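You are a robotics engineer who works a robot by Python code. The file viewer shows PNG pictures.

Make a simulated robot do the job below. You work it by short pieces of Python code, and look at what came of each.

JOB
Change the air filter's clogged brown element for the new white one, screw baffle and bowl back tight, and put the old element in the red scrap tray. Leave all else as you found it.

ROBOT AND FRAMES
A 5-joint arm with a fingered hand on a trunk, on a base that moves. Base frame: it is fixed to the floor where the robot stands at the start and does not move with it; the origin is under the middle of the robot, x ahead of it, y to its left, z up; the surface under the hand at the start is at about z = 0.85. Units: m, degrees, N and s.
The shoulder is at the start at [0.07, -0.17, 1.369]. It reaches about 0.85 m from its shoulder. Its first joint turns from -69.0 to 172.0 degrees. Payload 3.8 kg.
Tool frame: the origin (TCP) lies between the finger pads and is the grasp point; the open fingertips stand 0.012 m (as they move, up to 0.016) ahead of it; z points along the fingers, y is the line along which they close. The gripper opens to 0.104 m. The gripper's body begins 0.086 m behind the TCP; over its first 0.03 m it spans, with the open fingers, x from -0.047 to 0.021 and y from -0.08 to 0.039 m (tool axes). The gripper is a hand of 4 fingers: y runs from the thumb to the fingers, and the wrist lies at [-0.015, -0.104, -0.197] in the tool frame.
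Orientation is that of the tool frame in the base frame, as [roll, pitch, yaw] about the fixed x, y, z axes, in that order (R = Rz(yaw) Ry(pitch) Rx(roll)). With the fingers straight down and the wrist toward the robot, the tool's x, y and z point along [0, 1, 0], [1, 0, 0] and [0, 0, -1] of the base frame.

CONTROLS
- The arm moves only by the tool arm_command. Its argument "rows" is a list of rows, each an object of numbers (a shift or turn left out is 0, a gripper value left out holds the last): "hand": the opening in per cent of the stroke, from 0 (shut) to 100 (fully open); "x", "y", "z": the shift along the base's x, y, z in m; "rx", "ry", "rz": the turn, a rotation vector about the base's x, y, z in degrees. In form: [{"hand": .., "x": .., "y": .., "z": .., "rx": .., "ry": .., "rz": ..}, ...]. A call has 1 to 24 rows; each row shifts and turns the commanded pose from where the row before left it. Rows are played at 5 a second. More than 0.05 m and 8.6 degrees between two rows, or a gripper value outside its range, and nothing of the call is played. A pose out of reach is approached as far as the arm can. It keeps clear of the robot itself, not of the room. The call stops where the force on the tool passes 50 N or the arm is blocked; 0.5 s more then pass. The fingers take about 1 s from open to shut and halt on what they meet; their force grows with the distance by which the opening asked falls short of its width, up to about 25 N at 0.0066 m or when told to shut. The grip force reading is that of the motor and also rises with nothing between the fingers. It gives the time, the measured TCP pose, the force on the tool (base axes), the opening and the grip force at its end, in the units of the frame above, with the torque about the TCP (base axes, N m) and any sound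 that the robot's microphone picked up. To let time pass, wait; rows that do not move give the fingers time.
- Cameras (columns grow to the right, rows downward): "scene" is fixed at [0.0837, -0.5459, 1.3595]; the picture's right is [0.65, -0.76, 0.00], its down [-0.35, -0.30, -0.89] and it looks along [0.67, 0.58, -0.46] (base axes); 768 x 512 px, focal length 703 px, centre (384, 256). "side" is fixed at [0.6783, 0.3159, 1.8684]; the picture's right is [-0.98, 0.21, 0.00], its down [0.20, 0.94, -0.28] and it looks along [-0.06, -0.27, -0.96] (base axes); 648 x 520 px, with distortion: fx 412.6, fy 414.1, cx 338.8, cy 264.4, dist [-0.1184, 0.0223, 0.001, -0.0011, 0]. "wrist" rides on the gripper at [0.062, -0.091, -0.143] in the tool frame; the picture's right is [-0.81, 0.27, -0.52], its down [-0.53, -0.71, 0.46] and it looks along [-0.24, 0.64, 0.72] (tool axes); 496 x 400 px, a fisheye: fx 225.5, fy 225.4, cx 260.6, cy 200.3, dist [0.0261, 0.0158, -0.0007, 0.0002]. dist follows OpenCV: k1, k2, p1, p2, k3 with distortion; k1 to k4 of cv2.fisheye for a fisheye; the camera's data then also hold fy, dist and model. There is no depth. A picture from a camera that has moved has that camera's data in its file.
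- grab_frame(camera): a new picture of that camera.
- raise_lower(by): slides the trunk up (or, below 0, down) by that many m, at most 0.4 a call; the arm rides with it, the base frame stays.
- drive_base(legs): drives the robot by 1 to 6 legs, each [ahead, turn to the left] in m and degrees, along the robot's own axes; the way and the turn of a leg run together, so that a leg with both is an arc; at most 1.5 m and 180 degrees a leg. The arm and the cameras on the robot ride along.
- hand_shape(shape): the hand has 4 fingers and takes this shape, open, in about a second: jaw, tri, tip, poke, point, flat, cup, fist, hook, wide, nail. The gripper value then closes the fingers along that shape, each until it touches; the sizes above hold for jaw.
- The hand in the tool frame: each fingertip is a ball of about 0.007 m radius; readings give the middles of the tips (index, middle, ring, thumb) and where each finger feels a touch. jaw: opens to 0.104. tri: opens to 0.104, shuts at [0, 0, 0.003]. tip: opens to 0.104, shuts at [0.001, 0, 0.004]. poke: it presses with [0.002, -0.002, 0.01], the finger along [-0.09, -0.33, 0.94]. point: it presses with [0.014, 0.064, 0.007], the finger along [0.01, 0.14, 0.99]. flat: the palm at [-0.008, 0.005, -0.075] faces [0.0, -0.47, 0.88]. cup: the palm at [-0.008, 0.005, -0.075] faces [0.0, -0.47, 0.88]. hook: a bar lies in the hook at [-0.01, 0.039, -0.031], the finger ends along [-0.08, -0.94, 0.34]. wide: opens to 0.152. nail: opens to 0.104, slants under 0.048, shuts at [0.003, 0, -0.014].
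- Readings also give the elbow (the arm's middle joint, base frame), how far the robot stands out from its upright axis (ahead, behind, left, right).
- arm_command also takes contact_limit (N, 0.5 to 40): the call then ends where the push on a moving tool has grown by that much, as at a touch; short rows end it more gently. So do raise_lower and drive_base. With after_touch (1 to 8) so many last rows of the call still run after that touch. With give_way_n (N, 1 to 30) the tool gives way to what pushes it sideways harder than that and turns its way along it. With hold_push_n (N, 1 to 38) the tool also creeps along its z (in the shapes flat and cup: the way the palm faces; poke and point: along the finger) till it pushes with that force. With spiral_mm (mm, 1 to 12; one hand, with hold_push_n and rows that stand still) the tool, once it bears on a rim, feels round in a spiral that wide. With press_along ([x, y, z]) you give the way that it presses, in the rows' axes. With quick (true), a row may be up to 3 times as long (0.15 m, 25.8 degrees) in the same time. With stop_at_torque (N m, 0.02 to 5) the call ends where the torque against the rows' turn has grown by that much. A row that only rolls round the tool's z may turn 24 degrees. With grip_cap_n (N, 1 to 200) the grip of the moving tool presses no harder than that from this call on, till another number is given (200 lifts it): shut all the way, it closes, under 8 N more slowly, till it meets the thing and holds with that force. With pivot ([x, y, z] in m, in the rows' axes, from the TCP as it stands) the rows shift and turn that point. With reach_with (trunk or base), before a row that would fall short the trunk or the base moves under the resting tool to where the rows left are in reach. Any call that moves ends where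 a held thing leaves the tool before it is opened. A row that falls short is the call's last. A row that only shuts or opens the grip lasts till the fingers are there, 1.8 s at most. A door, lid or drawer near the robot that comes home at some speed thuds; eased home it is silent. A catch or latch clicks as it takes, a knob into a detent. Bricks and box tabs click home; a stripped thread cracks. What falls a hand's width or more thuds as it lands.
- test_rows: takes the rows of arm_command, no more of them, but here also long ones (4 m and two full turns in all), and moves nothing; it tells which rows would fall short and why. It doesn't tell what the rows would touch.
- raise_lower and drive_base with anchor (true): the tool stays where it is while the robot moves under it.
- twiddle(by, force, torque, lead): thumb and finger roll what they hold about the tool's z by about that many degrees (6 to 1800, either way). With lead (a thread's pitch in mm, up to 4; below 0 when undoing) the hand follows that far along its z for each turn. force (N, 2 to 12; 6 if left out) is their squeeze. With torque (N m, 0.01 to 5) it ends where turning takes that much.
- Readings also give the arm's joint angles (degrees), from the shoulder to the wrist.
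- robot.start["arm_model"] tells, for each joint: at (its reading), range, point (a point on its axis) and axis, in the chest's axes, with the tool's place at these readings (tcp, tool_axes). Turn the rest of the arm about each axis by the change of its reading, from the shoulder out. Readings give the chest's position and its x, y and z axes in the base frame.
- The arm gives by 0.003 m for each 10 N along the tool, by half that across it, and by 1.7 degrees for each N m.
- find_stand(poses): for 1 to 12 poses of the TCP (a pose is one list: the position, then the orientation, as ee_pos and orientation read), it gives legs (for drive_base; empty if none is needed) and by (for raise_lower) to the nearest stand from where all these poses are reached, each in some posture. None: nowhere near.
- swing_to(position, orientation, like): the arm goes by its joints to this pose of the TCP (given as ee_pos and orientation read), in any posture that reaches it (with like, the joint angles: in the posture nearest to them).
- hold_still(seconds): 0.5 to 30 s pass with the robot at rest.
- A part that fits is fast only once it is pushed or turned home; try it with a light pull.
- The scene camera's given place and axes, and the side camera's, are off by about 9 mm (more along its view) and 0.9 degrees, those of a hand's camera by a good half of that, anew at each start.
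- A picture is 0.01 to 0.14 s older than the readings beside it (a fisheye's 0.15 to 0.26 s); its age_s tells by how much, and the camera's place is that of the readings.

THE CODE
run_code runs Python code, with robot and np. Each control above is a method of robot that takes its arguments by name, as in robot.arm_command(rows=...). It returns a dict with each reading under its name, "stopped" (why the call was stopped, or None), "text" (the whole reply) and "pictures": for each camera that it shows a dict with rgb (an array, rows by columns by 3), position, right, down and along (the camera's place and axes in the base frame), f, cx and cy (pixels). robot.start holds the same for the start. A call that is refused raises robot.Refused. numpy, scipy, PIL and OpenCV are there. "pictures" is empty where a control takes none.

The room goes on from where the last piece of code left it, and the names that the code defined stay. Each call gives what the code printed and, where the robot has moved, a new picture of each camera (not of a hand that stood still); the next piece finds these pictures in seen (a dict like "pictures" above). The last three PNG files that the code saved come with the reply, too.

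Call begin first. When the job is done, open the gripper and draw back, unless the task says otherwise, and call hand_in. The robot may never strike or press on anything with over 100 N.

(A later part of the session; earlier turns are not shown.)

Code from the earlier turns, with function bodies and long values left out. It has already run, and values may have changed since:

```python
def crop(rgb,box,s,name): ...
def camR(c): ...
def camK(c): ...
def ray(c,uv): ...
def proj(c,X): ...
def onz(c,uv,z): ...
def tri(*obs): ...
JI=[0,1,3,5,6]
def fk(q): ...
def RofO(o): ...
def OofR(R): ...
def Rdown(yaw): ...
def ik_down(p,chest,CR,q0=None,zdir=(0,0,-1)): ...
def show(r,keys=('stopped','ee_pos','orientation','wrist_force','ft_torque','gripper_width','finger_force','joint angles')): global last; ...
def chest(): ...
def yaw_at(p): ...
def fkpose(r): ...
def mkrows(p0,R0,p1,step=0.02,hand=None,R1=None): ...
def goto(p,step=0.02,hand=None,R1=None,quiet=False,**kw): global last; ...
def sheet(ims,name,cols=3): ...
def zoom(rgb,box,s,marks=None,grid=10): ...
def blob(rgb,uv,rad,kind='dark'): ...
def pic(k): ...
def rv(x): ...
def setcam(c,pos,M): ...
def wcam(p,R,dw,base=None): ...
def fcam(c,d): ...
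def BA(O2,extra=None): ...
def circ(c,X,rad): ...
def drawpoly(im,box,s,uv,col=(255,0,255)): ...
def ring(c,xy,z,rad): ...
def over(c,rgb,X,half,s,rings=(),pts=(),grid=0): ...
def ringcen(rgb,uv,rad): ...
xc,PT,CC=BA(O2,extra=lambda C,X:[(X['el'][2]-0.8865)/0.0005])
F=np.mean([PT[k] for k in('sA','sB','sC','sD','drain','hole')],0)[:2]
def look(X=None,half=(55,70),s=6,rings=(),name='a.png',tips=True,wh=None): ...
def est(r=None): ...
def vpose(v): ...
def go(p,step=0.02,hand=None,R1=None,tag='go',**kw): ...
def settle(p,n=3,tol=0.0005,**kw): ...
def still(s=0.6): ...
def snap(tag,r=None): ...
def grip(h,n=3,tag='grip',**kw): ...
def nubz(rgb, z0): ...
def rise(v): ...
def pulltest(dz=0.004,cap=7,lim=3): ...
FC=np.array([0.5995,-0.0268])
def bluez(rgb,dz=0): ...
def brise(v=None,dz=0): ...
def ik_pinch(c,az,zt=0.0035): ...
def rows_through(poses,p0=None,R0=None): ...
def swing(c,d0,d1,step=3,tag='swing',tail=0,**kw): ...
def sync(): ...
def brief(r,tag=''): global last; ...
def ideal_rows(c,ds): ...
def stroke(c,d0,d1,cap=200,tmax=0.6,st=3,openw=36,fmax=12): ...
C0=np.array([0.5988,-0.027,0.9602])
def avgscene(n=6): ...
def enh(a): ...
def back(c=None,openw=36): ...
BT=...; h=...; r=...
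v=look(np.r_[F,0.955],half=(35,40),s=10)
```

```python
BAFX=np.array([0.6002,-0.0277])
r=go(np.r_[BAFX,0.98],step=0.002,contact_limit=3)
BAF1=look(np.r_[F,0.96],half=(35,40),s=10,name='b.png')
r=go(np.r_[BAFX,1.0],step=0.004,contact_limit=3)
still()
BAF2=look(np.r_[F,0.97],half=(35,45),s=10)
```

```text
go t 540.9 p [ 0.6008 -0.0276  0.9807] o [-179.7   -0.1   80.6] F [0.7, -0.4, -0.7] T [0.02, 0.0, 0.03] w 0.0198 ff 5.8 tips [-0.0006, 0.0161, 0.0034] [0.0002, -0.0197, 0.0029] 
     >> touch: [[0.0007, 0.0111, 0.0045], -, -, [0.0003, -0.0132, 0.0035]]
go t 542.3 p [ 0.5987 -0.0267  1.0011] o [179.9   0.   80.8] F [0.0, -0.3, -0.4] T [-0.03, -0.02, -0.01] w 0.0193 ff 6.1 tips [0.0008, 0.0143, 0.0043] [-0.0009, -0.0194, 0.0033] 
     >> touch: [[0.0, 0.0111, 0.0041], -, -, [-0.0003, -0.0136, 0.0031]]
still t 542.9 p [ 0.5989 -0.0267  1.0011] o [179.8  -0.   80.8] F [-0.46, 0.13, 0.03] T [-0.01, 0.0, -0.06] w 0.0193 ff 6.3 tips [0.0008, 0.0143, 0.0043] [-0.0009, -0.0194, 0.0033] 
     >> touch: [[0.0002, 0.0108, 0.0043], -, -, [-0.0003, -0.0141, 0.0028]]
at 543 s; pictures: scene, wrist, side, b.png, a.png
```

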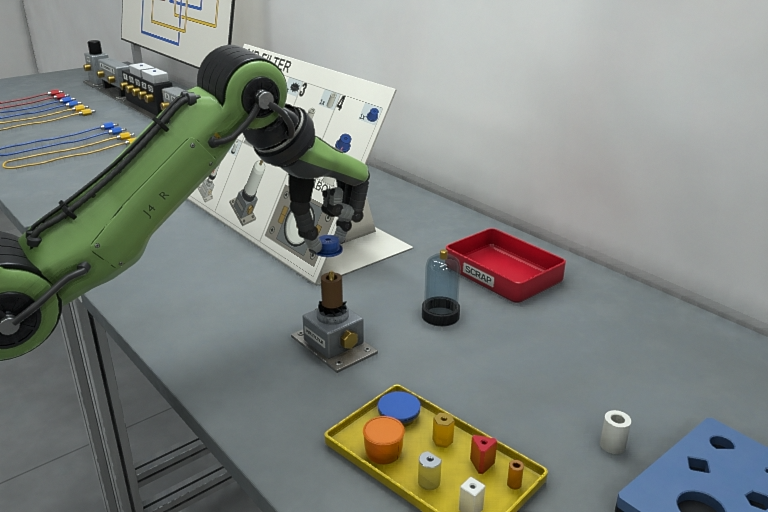

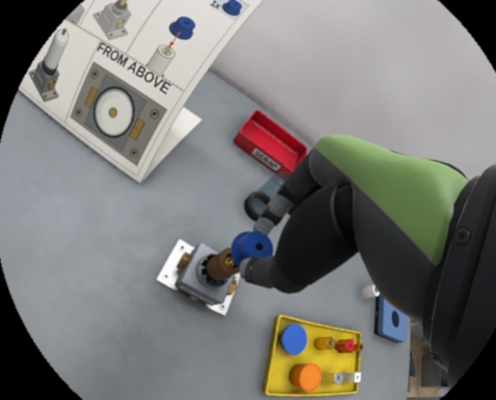

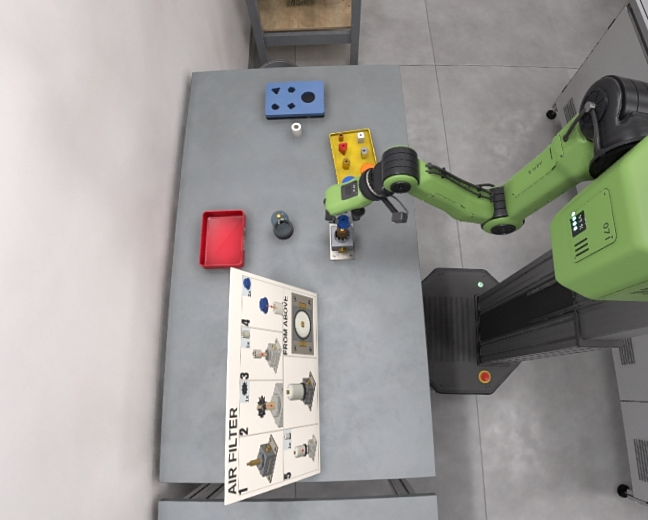

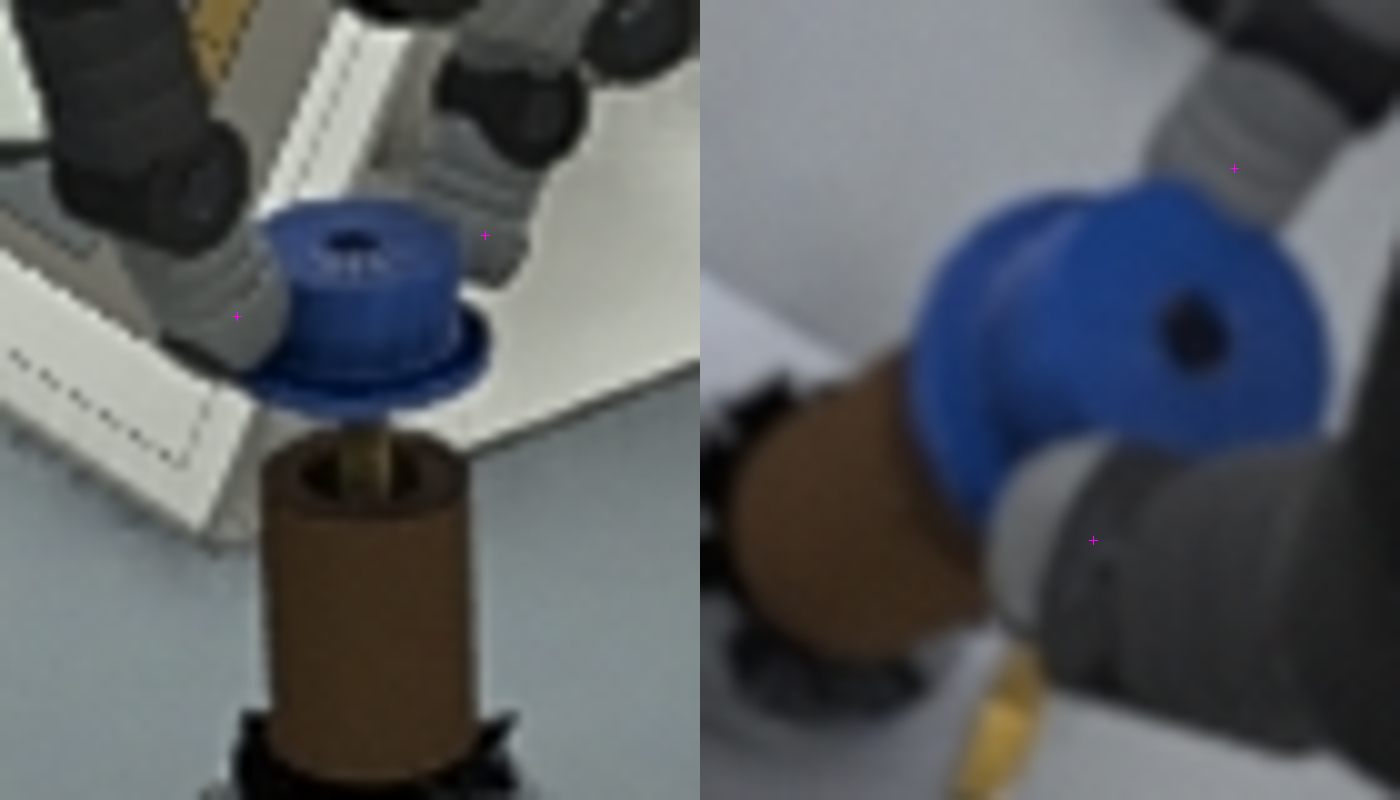

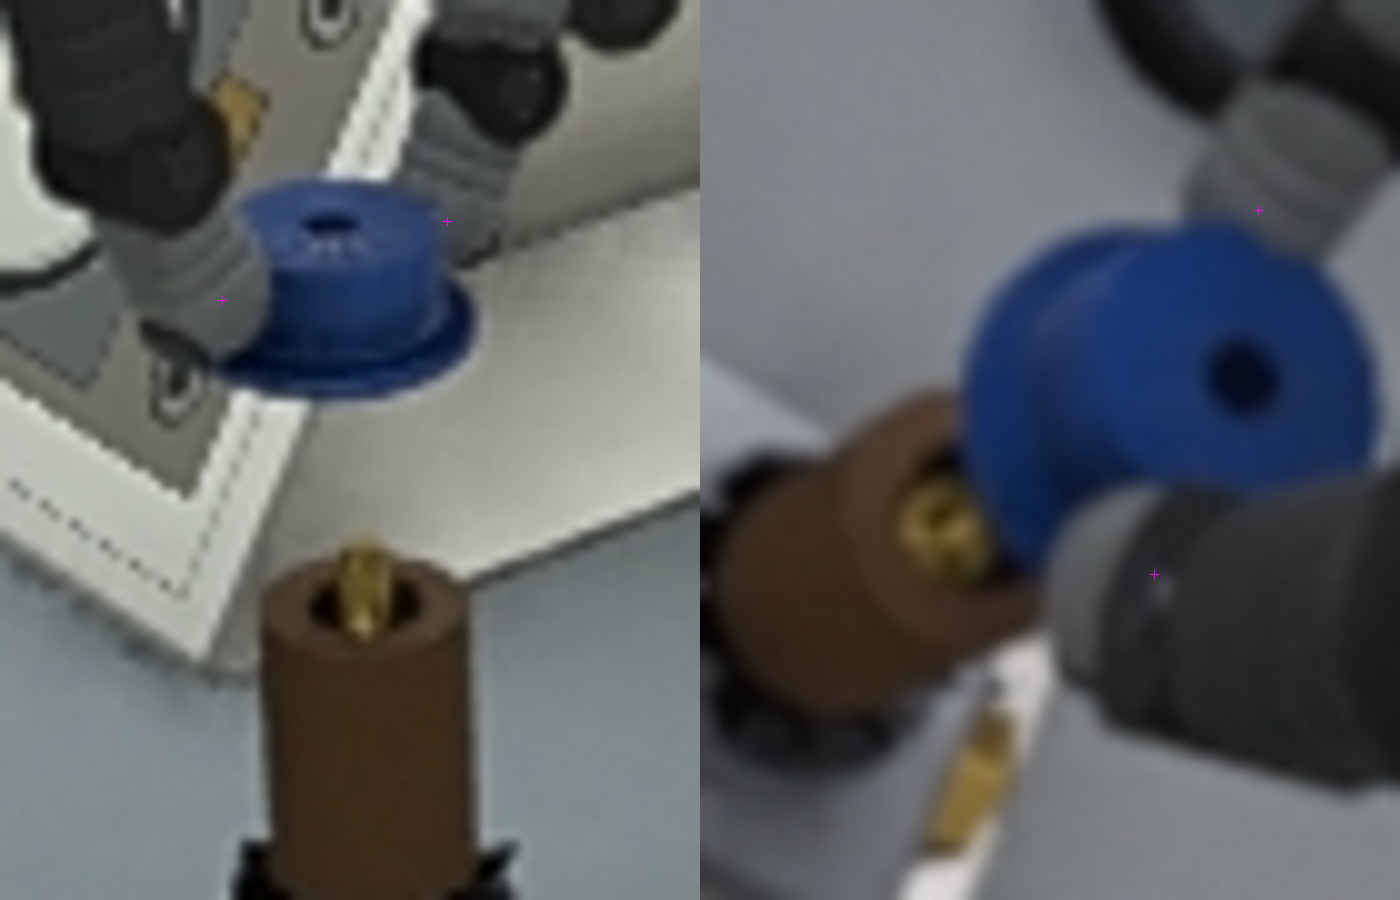

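```python
PF=np.array([0.655,-0.185])
go(np.r_[PF,1.0],step=0.015)
go(np.r_[PF,0.876],step=0.012,contact_limit=4)
settle(np.r_[PF,0.876],n=1)
r=go(np.r_[PF,0.858],step=0.001,contact_limit=2)
brief(robot.arm_command(rows=[dict(z=-0.0004),dict(z=-0.0004),{},{},{}]),'down')
PF_set=est()[0].copy()
v=look(np.r_[PF,0.865],half=(35,40),s=10)
```

```text
go t 545.8 p [ 0.6541 -0.1842  0.9983] o [-179.9    0.1   53.9] F [0.0, 0.1, -1.3] T [0.0, -0.03, -0.02] w 0.0193 ff 6.3 tips [0.0008, 0.0143, 0.0043] [-0.0009, -0.0198, 0.0029] 
     >> touch: [[0.0013, 0.0109, 0.004], -, -, [0.0, -0.0139, 0.0036]]
go t 551.0 p [ 0.6571 -0.1864  0.8778] o [180.   -0.2  57.3] F [0.3, -0.1, -1.6] T [-0.01, 0.0, 0.02] w 0.0193 ff 6.1 tips [0.0008, 0.0143, 0.0043] [0.001, -0.0203, 0.0029] 
     >> touch: [[0.0009, 0.0108, 0.0038], -, -, [0.0006, -0.0146, 0.0027]]
 settle t 551.6 p [ 0.6551 -0.1859  0.8754] o [-179.9    0.2   57.8] F [0.0, 0.2, -0.4] T [0.03, 0.01, -0.01] w 0.0193 ff 6.3 tips [0.0008, 0.0143, 0.0043] [0.001, -0.0203, 0.0029] 
     >> touch: [[0.0014, 0.0119, 0.0036], -, -, [0.0011, -0.0145, 0.0028]]
go t 554.8 p [ 0.6546 -0.1841  0.8651] o [-179.8    0.    58. ] F [0.2, 0.9, 1.8] T [0.0, -0.01, 0.01] w 0.0207 ff 5.7 tips [-0.0001, 0.0152, 0.0036] [0.0002, -0.0196, 0.0028] STOP stopped in row 13: the force on the tool changed by as much as was asked; the commanded pose now lies on the row's line, as far along as the tool got
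     >> touch: [[0.0002, 0.0098, 0.004], -, -, [0.0014, -0.0145, 0.003]]
down t 555.8 p [ 0.6549 -0.1844  0.8648] o [-179.8    0.    58. ] F [0.44, -0.03, 2.18] T [-0.01, 0.0, 0.01] w 0.0208 ff 5.9 tips [-0.0001, 0.0152, 0.0036] [0.0002, -0.0196, 0.0028] 
     >> touch: [[-0.0003, 0.0093, 0.0041], -, -, [0.0007, -0.0135, 0.0029]]
at 556 s; pictures: scene, wrist, side, a.png
```

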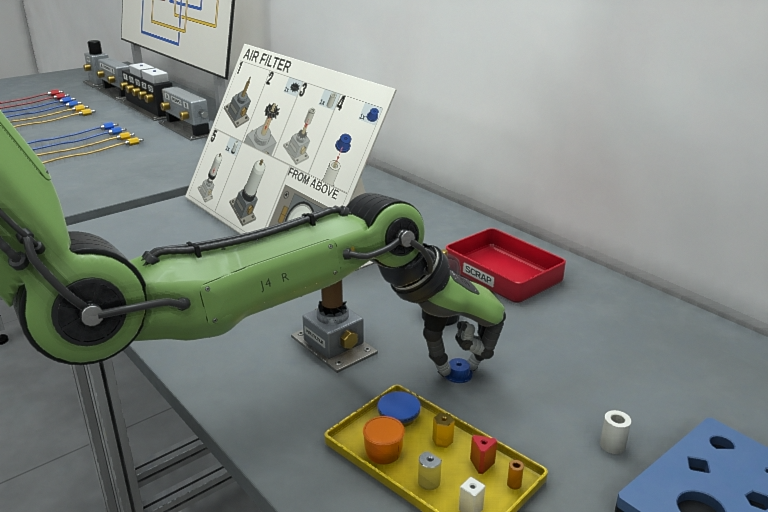

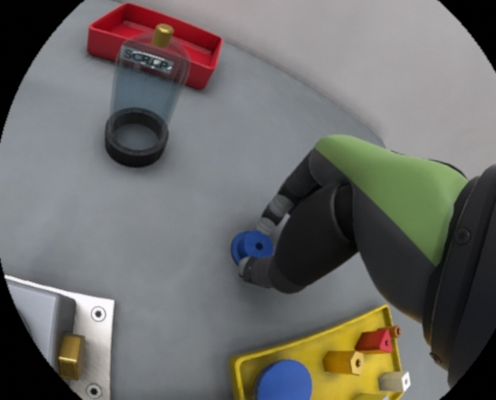

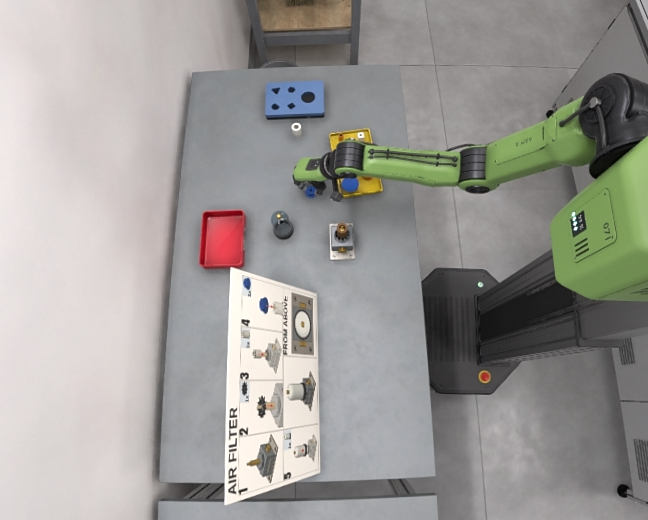

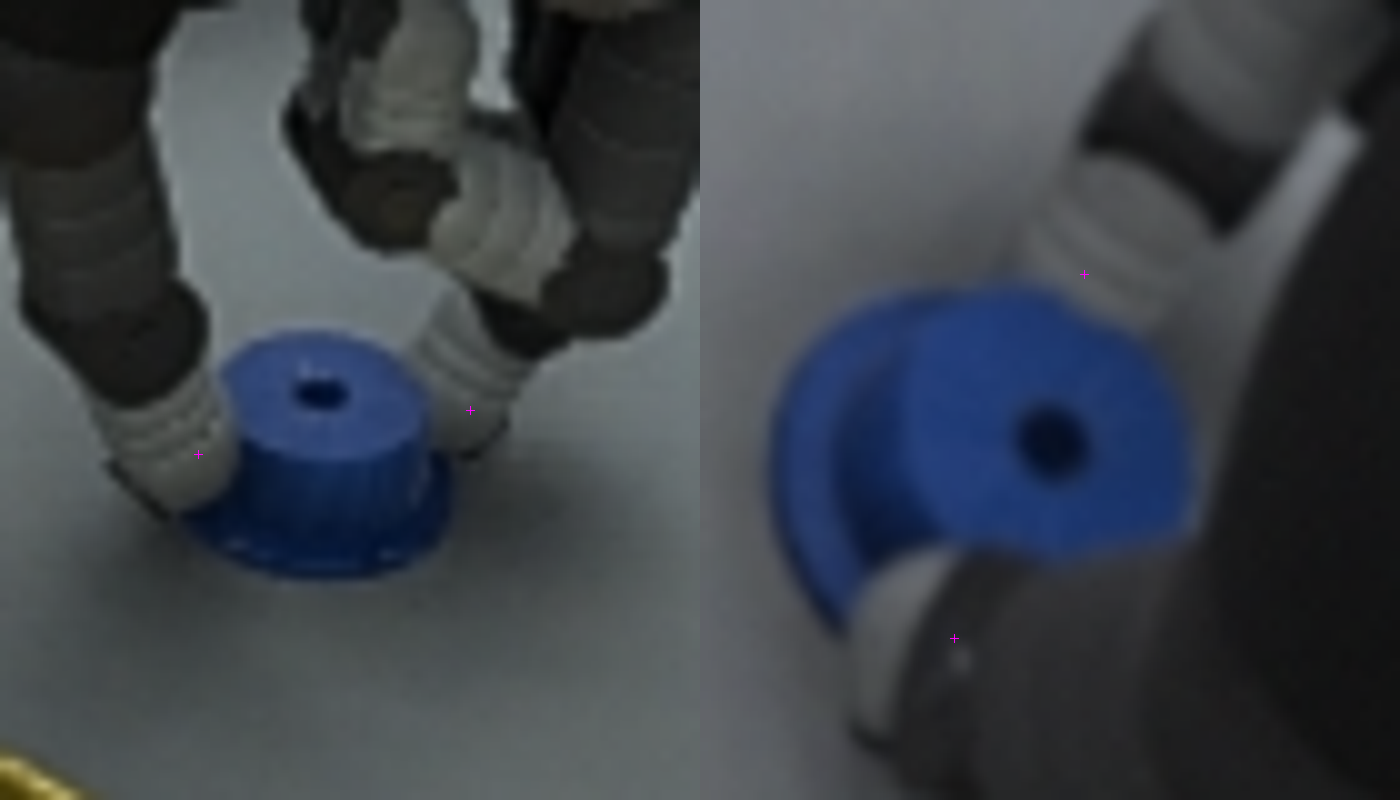

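```python
brief(robot.arm_command(rows=[dict(hand=26),dict(hand=30),dict(hand=35),dict(hand=40),{}]),'open')
go(np.r_[PF,0.90],step=0.008)
BAFPARK=look(np.r_[PF,0.865],half=(35,40),s=10,name='b.png')
go(np.r_[PF,0.99],step=0.02)
go(np.r_[FC,0.99],step=0.02)
settle(np.r_[FC,0.99],n=1)
STEM0=look(np.r_[F,0.95],half=(35,40),s=10,name='c.png',rings=[(F,.9495,.013),(F,.9495,.007)],)
go(np.r_[0.5998,-0.027,0.943],step=0.005,contact_limit=3)
settle(np.r_[0.5998,-0.027,0.943],n=2)
grip(0,grip_cap_n=5)
v=look(np.r_[F,0.94],half=(35,40),s=10)
```

```text
open t 558.0 p [ 0.6548 -0.1846  0.8642] o [-179.8   -0.    58. ] F [-0.02, 0.02, 0.41] T [0.03, -0.01, -0.01] w 0.0407 ff 0.0 tips [-0.0003, 0.0284, 0.0038] [0.0001, -0.0289, 0.0033] 
go t 559.3 p [ 0.6537 -0.1848  0.9002] o [179.6   0.1  57.4] F [0.1, 0.9, -0.2] T [-0.01, 0.01, 0.02] w 0.0408 ff 0.1 tips [-0.0003, 0.0284, 0.0038] [0.0001, -0.0289, 0.0033] 
go t 560.9 p [ 0.6565 -0.1849  0.9908] o [-179.7   -0.    54.1] F [-0.4, 0.6, 0.8] T [0.01, 0.02, -0.05] w 0.0408 ff 0.0 tips [-0.0003, 0.0284, 0.0038] [0.0001, -0.0289, 0.0033] 
go t 563.2 p [ 0.5999 -0.027   0.9916] o [179.6  -0.2  80.5] F [-0.5, 0.0, 0.0] T [-0.03, -0.02, 0.01] w 0.0408 ff 0.0 tips [-0.0003, 0.0284, 0.0038] [0.0001, -0.0289, 0.0033] 
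 settle t 563.6 p [ 0.5989 -0.0265  0.9885] o [-179.9    0.2   81.2] F [0.0, -0.6, -0.5] T [0.03, 0.05, 0.01] w 0.0408 ff 0.0 tips [-0.0003, 0.0284, 0.0038] [0.0001, -0.0289, 0.0033] 
go t 566.0 p [ 0.5993 -0.0269  0.9427] o [-179.6   -0.2   80. ] F [0.7, 0.7, -0.5] T [0.03, -0.02, 0.01] w 0.0408 ff 0.0 tips [-0.0003, 0.0284, 0.0038] [0.0001, -0.0289, 0.0033] 
 settle t 566.7 p [ 0.5995 -0.0274  0.9426] o [179.8   0.3  80.6] F [-0.1, 0.4, 0.0] T [0.04, 0.0, 0.02] w 0.0408 ff 0.2 tips [-0.0003, 0.0284, 0.0038] [0.0001, -0.0289, 0.0033] 
 settle t 567.4 p [ 0.601  -0.0263  0.9433] o [179.9  -0.1  80.2] F [-0.7, 0.6, -1.3] T [-0.01, 0.0, -0.01] w 0.0408 ff 0.1 tips [-0.0003, 0.0284, 0.0038] [0.0001, -0.0289, 0.0033] 
grip t 569.3 p [ 0.601  -0.0265  0.9437] o [179.8  -0.1  80.3] F [0.06, 0.33, 0.09] T [0.01, -0.02, -0.01] w 0.0199 ff 4.8 tips [-0.0007, 0.0159, 0.004] [-0.0003, -0.0183, 0.0027] 
     >> touch: [[0.0001, 0.012, 0.0046], -, -, [0.0004, -0.0132, 0.0034]]
at 569 s; pictures: scene, wrist, side, b.png, c.png, a.png
```

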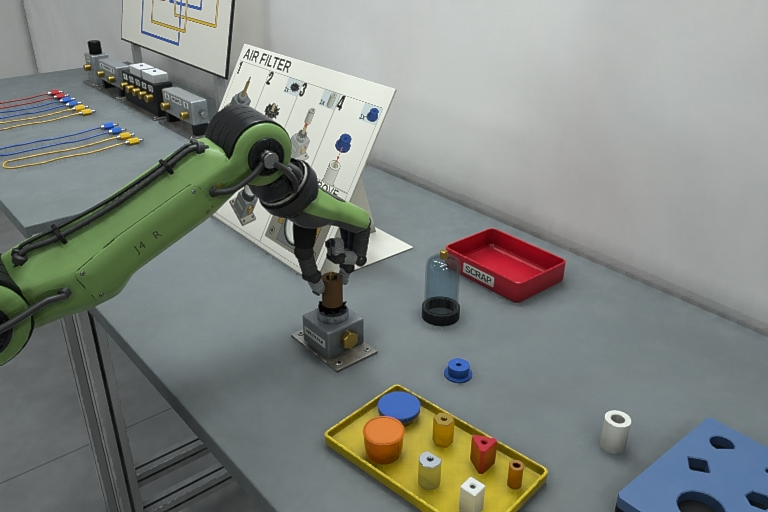

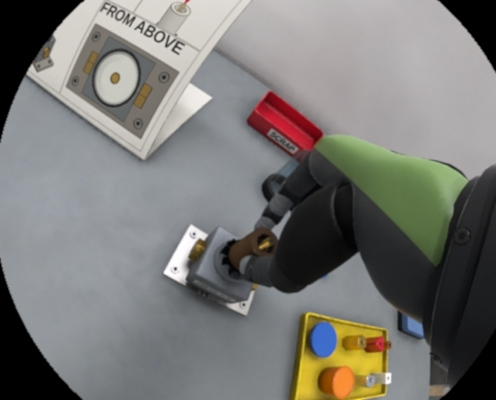

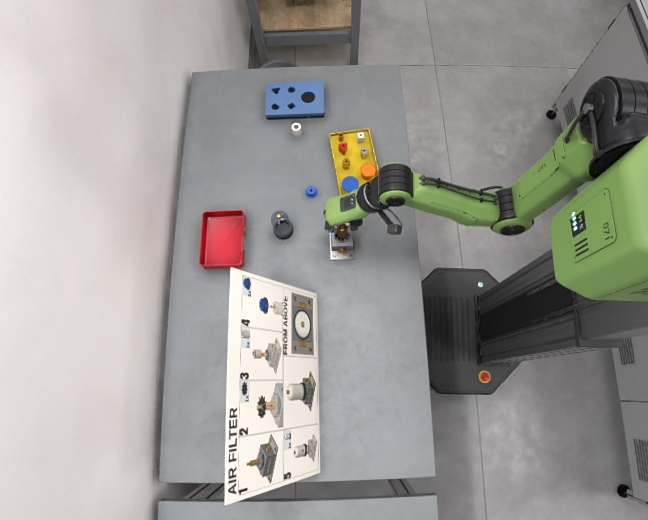

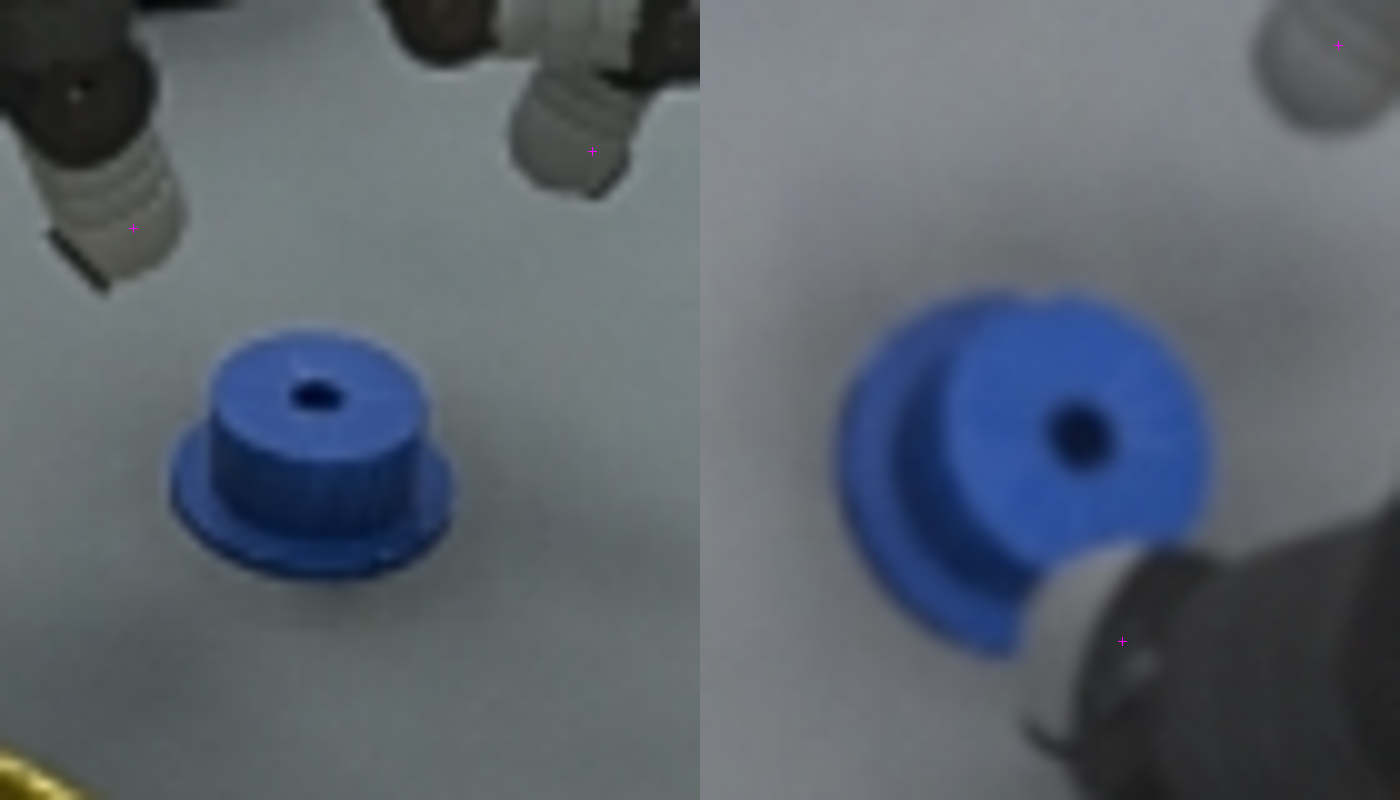

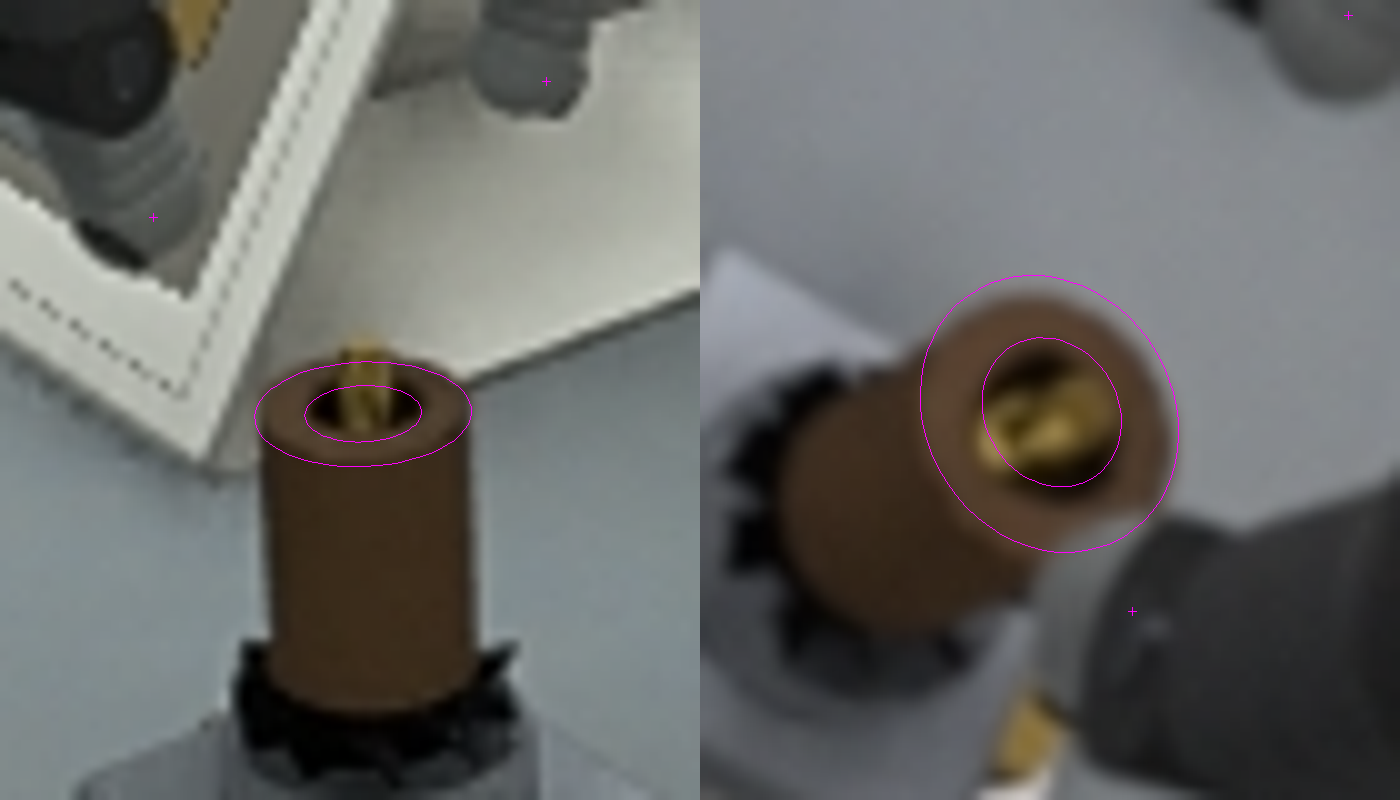

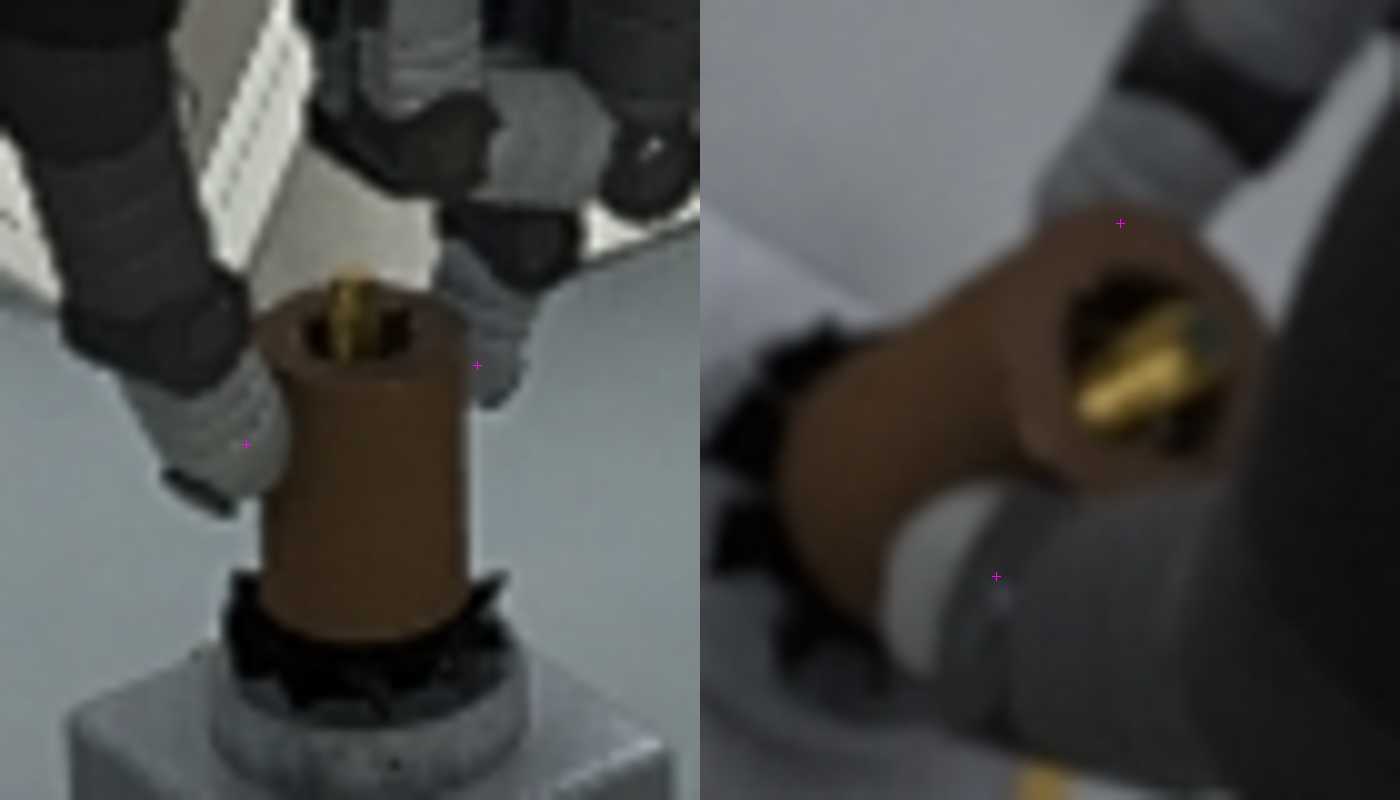

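```python
EX=np.array([0.6005,-0.0268])
r=go(np.r_[EX,0.975],step=0.003,contact_limit=3)
OLD1=look(np.r_[F,0.95],half=(35,45),s=9,name='b.png')
if not r['stopped']:
    r=go(np.r_[EX,1.003],step=0.003,contact_limit=3)
still()
OLD2=look(np.r_[F,0.955],half=(35,50),s=9)
```

```text
go t 571.8 p [ 0.601  -0.0277  0.9752] o [179.7  -0.1  80.3] F [0.4, 0.5, -0.3] T [-0.05, 0.02, -0.01] w 0.0195 ff 5.1 tips [-0.0007, 0.0159, 0.004] [-0.0003, -0.0183, 0.0027] 
     >> touch: [[0.0003, 0.0122, 0.0046], -, -, [-0.0006, -0.013, 0.0026]]
go t 574.3 p [ 0.6004 -0.026   1.0021] o [-179.9   -0.    81. ] F [-0.1, -0.7, -1.1] T [-0.01, 0.02, 0.0] w 0.0195 ff 5.2 tips [-0.0007, 0.0159, 0.004] [-0.0003, -0.0183, 0.0027] 
     >> touch: [[-0.0006, 0.0122, 0.0042], -, -, [0.0003, -0.0131, 0.0028]]
still t 574.9 p [ 0.6004 -0.0259  1.0017] o [-179.8   -0.1   81. ] F [0.19, 0.02, 0.28] T [-0.03, -0.03, 0.01] w 0.0195 ff 4.9 tips [-0.0007, 0.0159, 0.004] [-0.0003, -0.0183, 0.0027] 
     >> touch: [[-0.0002, 0.0119, 0.0044], -, -, [-0.0003, -0.013, 0.0025]]
at 575 s; pictures: scene, wrist, side, b.png, a.png
```

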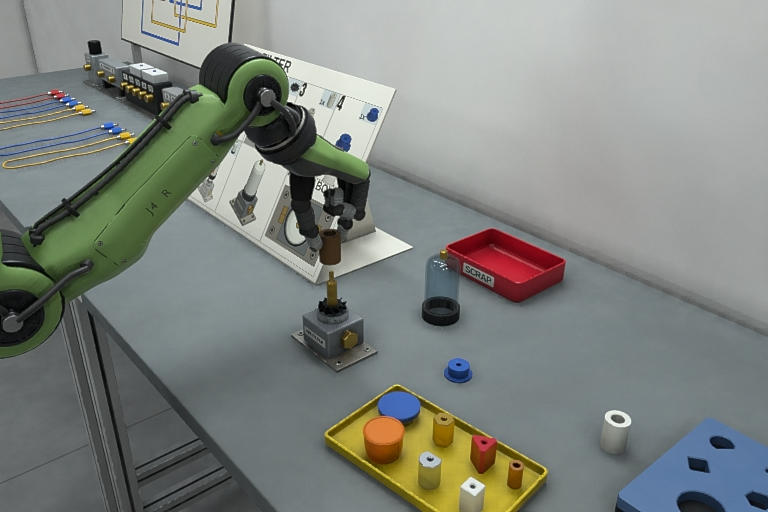

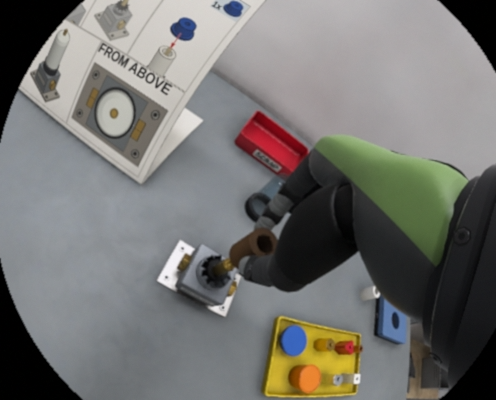

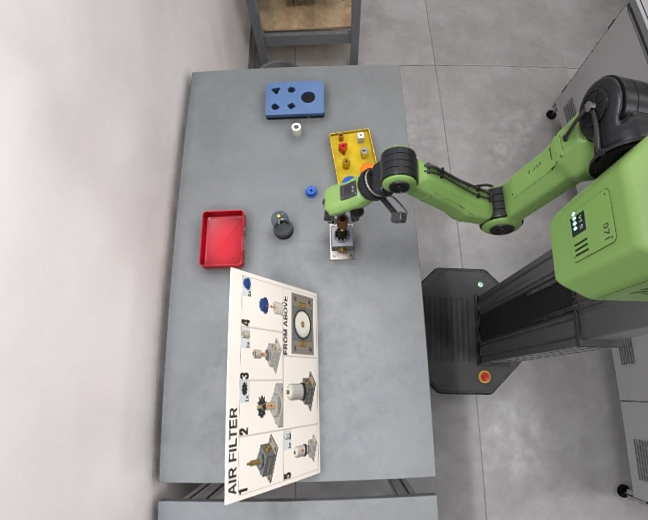

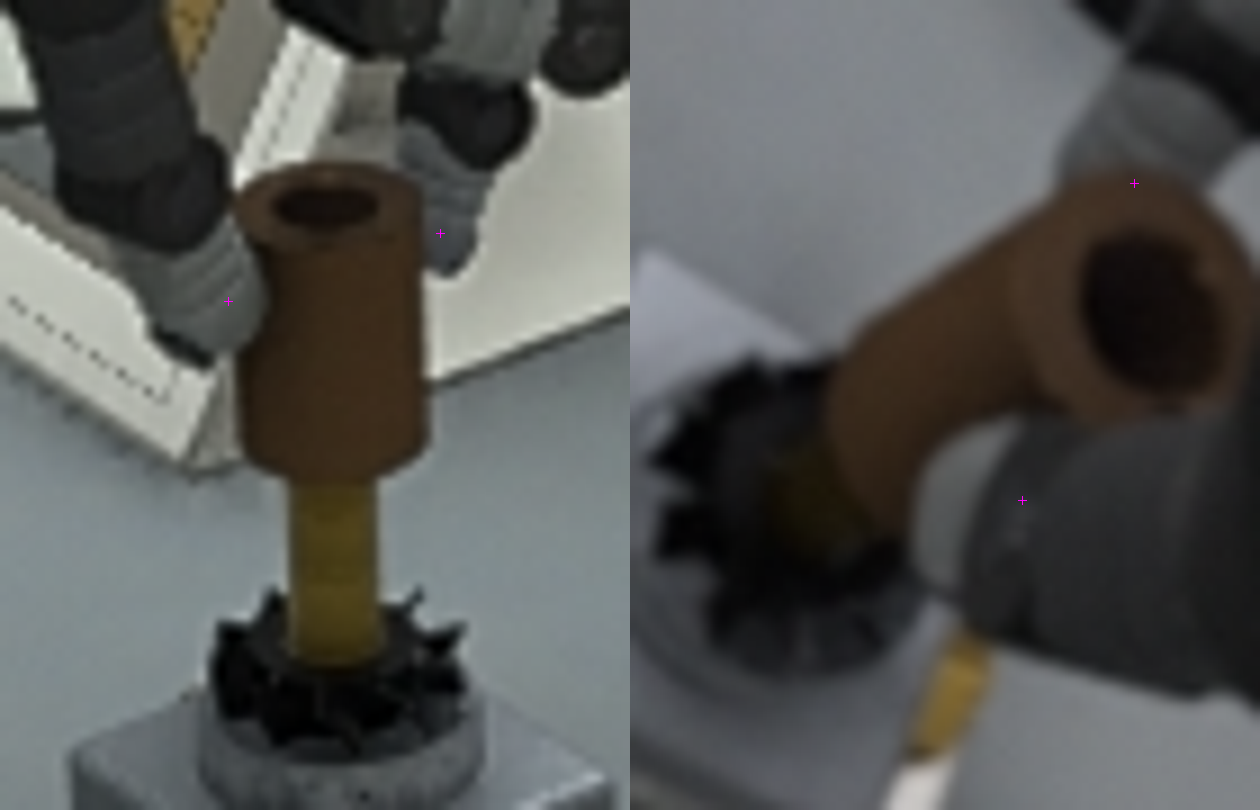

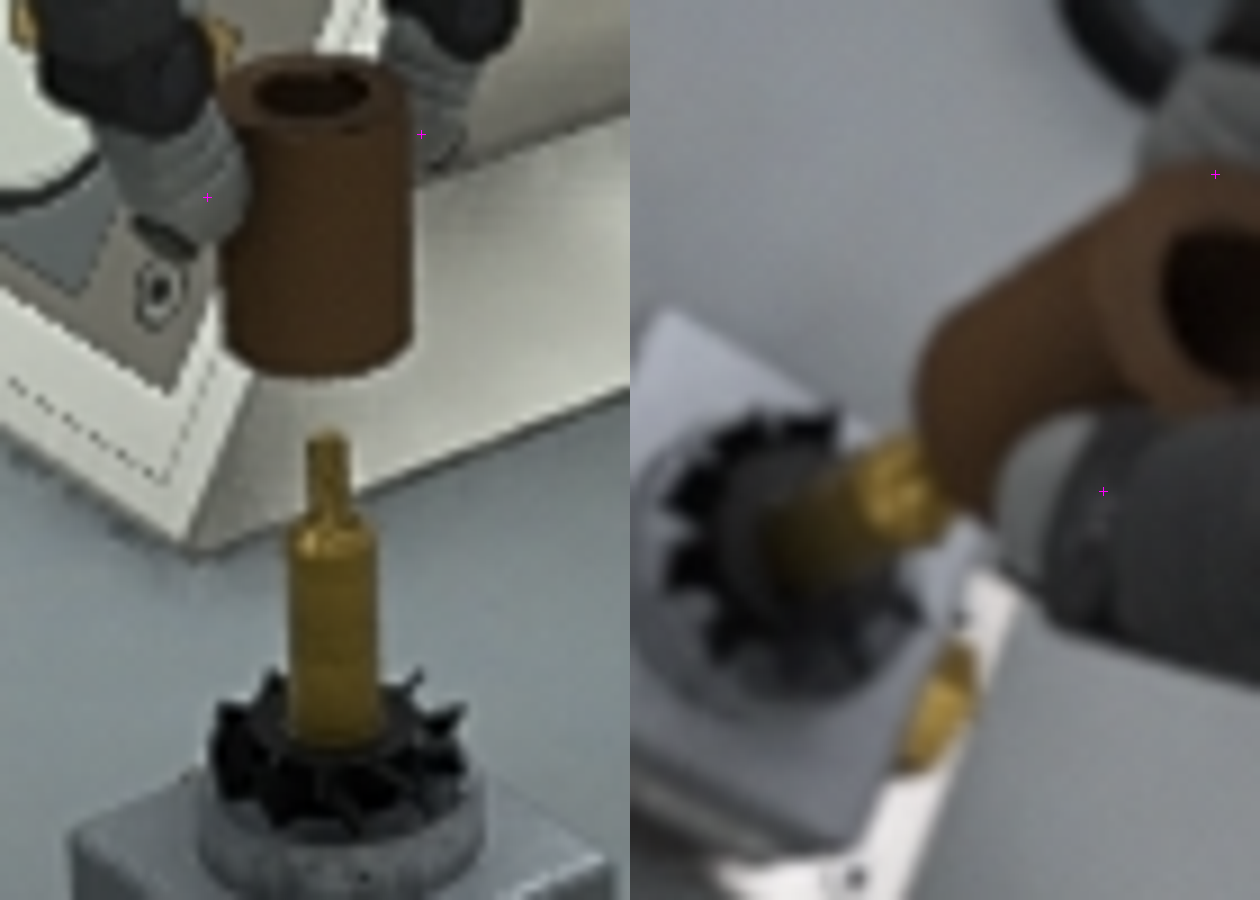

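```python
PO=np.array([0.735,-0.255])
c,CR=chest()
for p in (np.r_[PO,0.88],np.r_[PT['el'][:2],0.88]):
    q,R,e=ik_down(p,c,CR);print(q[JI].round(1),OofR(R).round(1),e)
go([0.66,-0.2,1.0],step=0.015)
go(np.r_[PO,0.97],step=0.015)
go(np.r_[PO,0.892],step=0.012,contact_limit=4)
settle(np.r_[PO,0.892],n=1)
r=go(np.r_[PO,0.874],step=0.001,contact_limit=2)
still()
v=look(np.r_[PO,0.875],half=(35,40),s=10)
```

```text
[ 39.9  12.8  40.5 -45.3  16.5] [180.   -0.   54.5] 3.252573346023711e-11
[ 38.3  23.2  38.1 -45.9  30.9] [180.    0.   35.7] 2.3108659512593773e-13
go t 577.9 p [ 0.66   -0.1999  0.9999] o [-179.9    0.2   52.1] F [-0.2, -0.4, 0.9] T [0.02, -0.01, 0.04] w 0.0197 ff 5.4 tips [-0.0005, 0.0175, 0.0029] [-0.0003, -0.0183, 0.0027] 
     >> touch: [[0.0004, 0.0122, 0.0035], -, -, [0.0, -0.013, 0.0032]]
go t 579.8 p [ 0.7355 -0.2542  0.9725] o [-179.9   -0.    51.9] F [0.7, 0.0, -0.1] T [-0.02, -0.01, 0.01] w 0.0197 ff 5.2 tips [-0.0005, 0.0175, 0.0029] [-0.0003, -0.0183, 0.0027] 
     >> touch: [[0.0004, 0.0121, 0.0033], -, -, [-0.0009, -0.0129, 0.0027]]
go t 583.5 p [ 0.7346 -0.2562  0.8908] o [179.9   0.   53.9] F [-0.3, -0.3, 0.6] T [-0.04, 0.0, -0.01] w 0.0209 ff 5.3 tips [-0.0005, 0.0175, 0.0029] [0.0006, -0.0205, 0.0031] 
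     >> touch: [[0.0, 0.0119, 0.0049], -, -, [0.0013, -0.0135, 0.0029]]
 settle t 583.9 p [ 0.7344 -0.2551  0.892 ] o [179.9  -0.   53.9] F [0.2, 0.0, -0.5] T [0.0, 0.03, 0.0] w 0.0209 ff 5.7 tips [-0.0005, 0.0175, 0.0029] [0.0006, -0.0205, 0.0031] 
     >> touch: [[0.0004, 0.0125, 0.0036], -, -, [0.0018, -0.014, 0.0036]]
go t 587.8 p [ 0.7349 -0.2548  0.8803] o [-180.     0.1   54.4] F [0.2, 0.1, 2.5] T [0.02, 0.0, 0.05] w 0.0206 ff 5.7 tips [-0.0005, 0.0175, 0.0029] [0.0002, -0.0191, 0.0033] STOP stopped in row 17: the force on the tool changed by as much as was asked; the commanded pose now lies on the row's line, as far along as the tool got
     >> touch: [[-0.001, 0.0119, 0.004], -, -, [0.001, -0.0134, 0.0034]]
still t 588.4 p [ 0.7347 -0.2548  0.8802] o [-179.9    0.1   54.4] F [-0.05, 0.2, 1.46] T [0.0, -0.02, -0.02] w 0.0206 ff 5.3 tips [-0.0006, 0.0166, 0.0035] [0.0002, -0.0191, 0.0033] 
     >> touch: [[-0.0008, 0.0121, 0.003], -, -, [0.0009, -0.0128, 0.0028]]
at 588 s; pictures: scene, wrist, side, a.png
```

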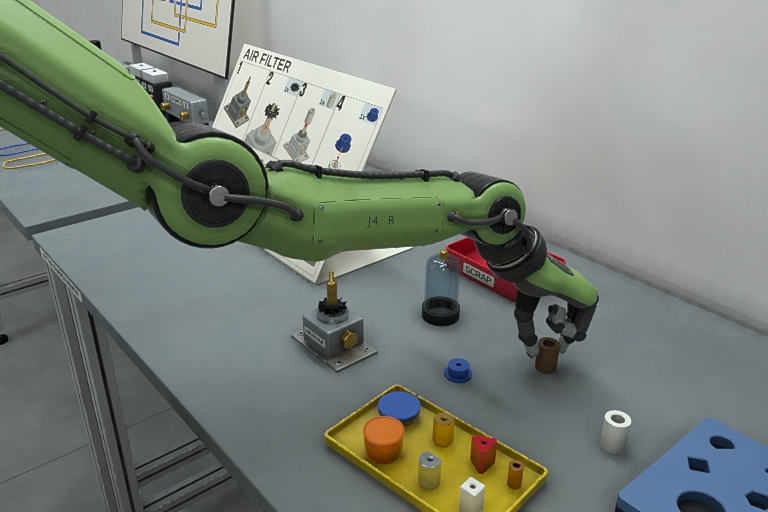

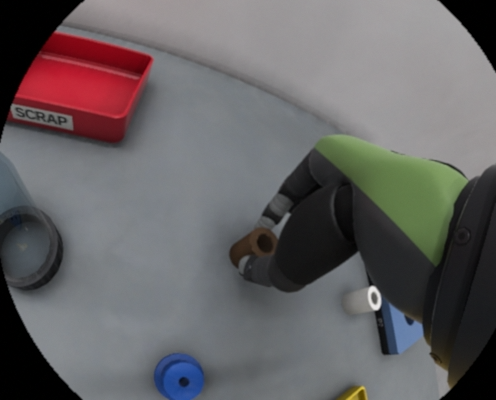

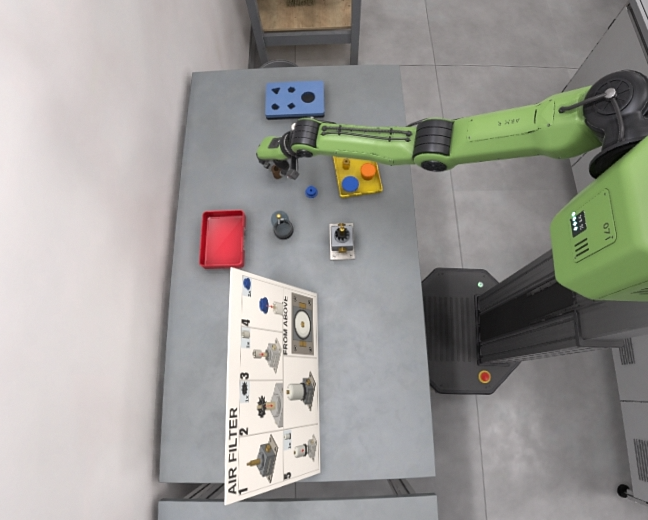

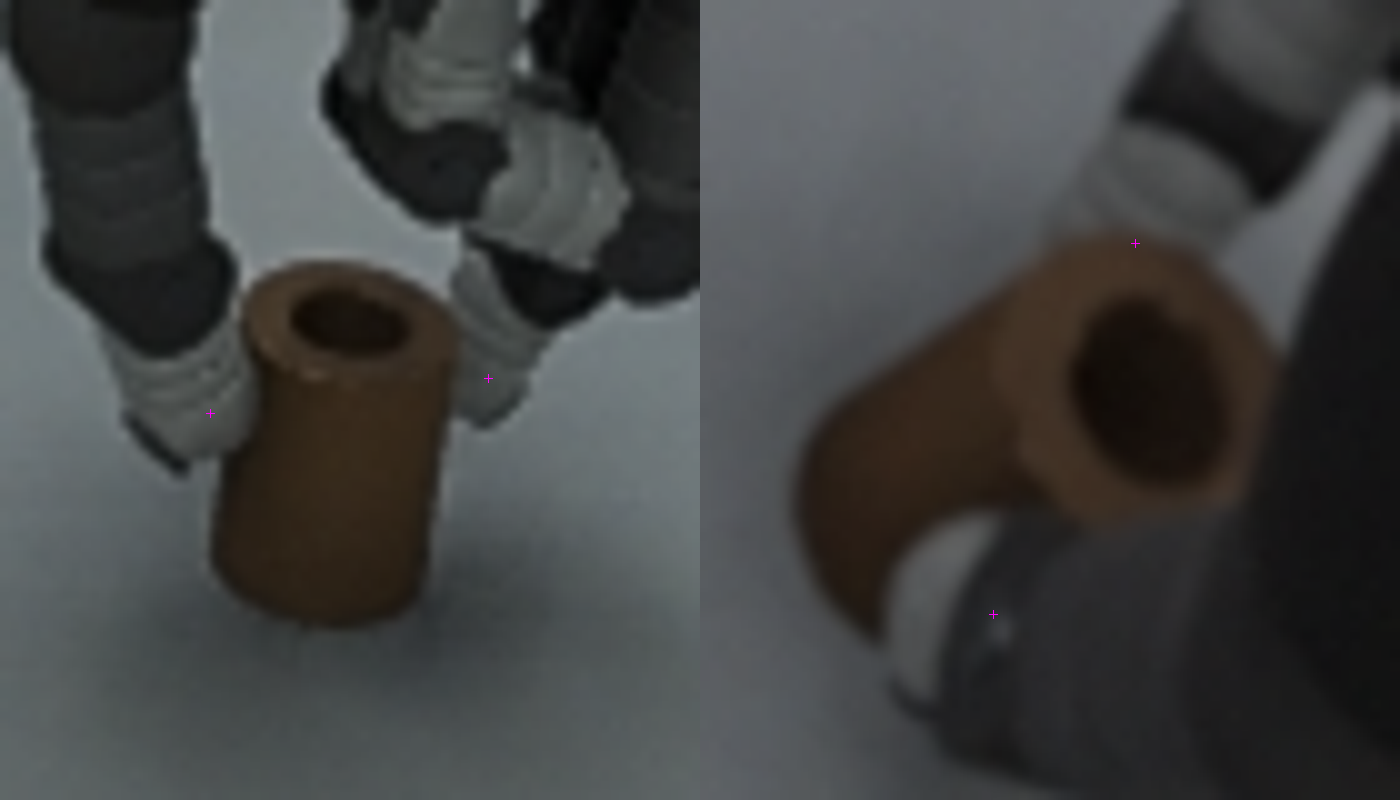

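```python
PO_set=est()[0].copy();OLDHELD=v
brief(robot.arm_command(rows=[dict(hand=26),dict(hand=30),dict(hand=35),dict(hand=38),{}]),'open')
go(np.r_[PO,0.93],step=0.008)
NE=PT['el'][:2]+[0.0012,-0.0008]
go(np.r_[NE,0.93],step=0.015)
go(np.r_[NE,0.905],step=0.01)
settle(np.r_[NE,0.905],n=2)
e=PT['el']
v=look(np.r_[NE,0.885],half=(45,45),s=8,rings=[(e,e[2],.013),(e,e[2],.007)])
```

```text
open t 590.7 p [ 0.7346 -0.2553  0.8793] o [-179.9    0.1   54.4] F [-0.07, -0.02, 0.36] T [-0.03, 0.0, 0.02] w 0.0373 ff 0.0 tips [0.0005, 0.0265, 0.0035] [0.0, -0.0275, 0.0023] 
go t 592.4 p [ 0.7345 -0.2558  0.9294] o [179.9   0.3  53.2] F [-0.4, -0.5, 0.1] T [0.01, 0.01, -0.02] w 0.0373 ff 0.2 tips [0.0005, 0.0265, 0.0035] [0.0, -0.0275, 0.0023] 
go t 594.9 p [ 0.6609 -0.3729  0.9303] o [-179.9   -0.2   32.3] F [0.0, 0.9, 0.2] T [0.0, 0.03, -0.02] w 0.0373 ff 0.0 tips [0.0005, 0.0265, 0.0035] [0.0, -0.0275, 0.0023] 
go t 595.9 p [ 0.6593 -0.3734  0.9059] o [-179.8    0.2   34. ] F [-0.1, 0.8, -0.1] T [-0.02, 0.03, 0.02] w 0.0373 ff 0.0 tips [0.0005, 0.0265, 0.0035] [0.0, -0.0275, 0.0023] 
 settle t 596.5 p [ 0.6597 -0.3738  0.9047] o [179.7  -0.1  34. ] F [0.0, -0.6, -0.8] T [0.02, 0.03, -0.01] w 0.0373 ff 0.0 tips [0.0005, 0.0265, 0.0035] [0.0, -0.0275, 0.0023] 
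 settle t 596.7 p [ 0.6598 -0.3737  0.9047] o [179.8  -0.1  34. ] F [0.4, 0.0, 0.3] T [-0.03, -0.02, 0.01] w 0.0373 ff 0.1 tips [0.0005, 0.0265, 0.0035] [0.0, -0.0275, 0.0023]
at 597 s; pictures: scene, wrist, side, a.png
```

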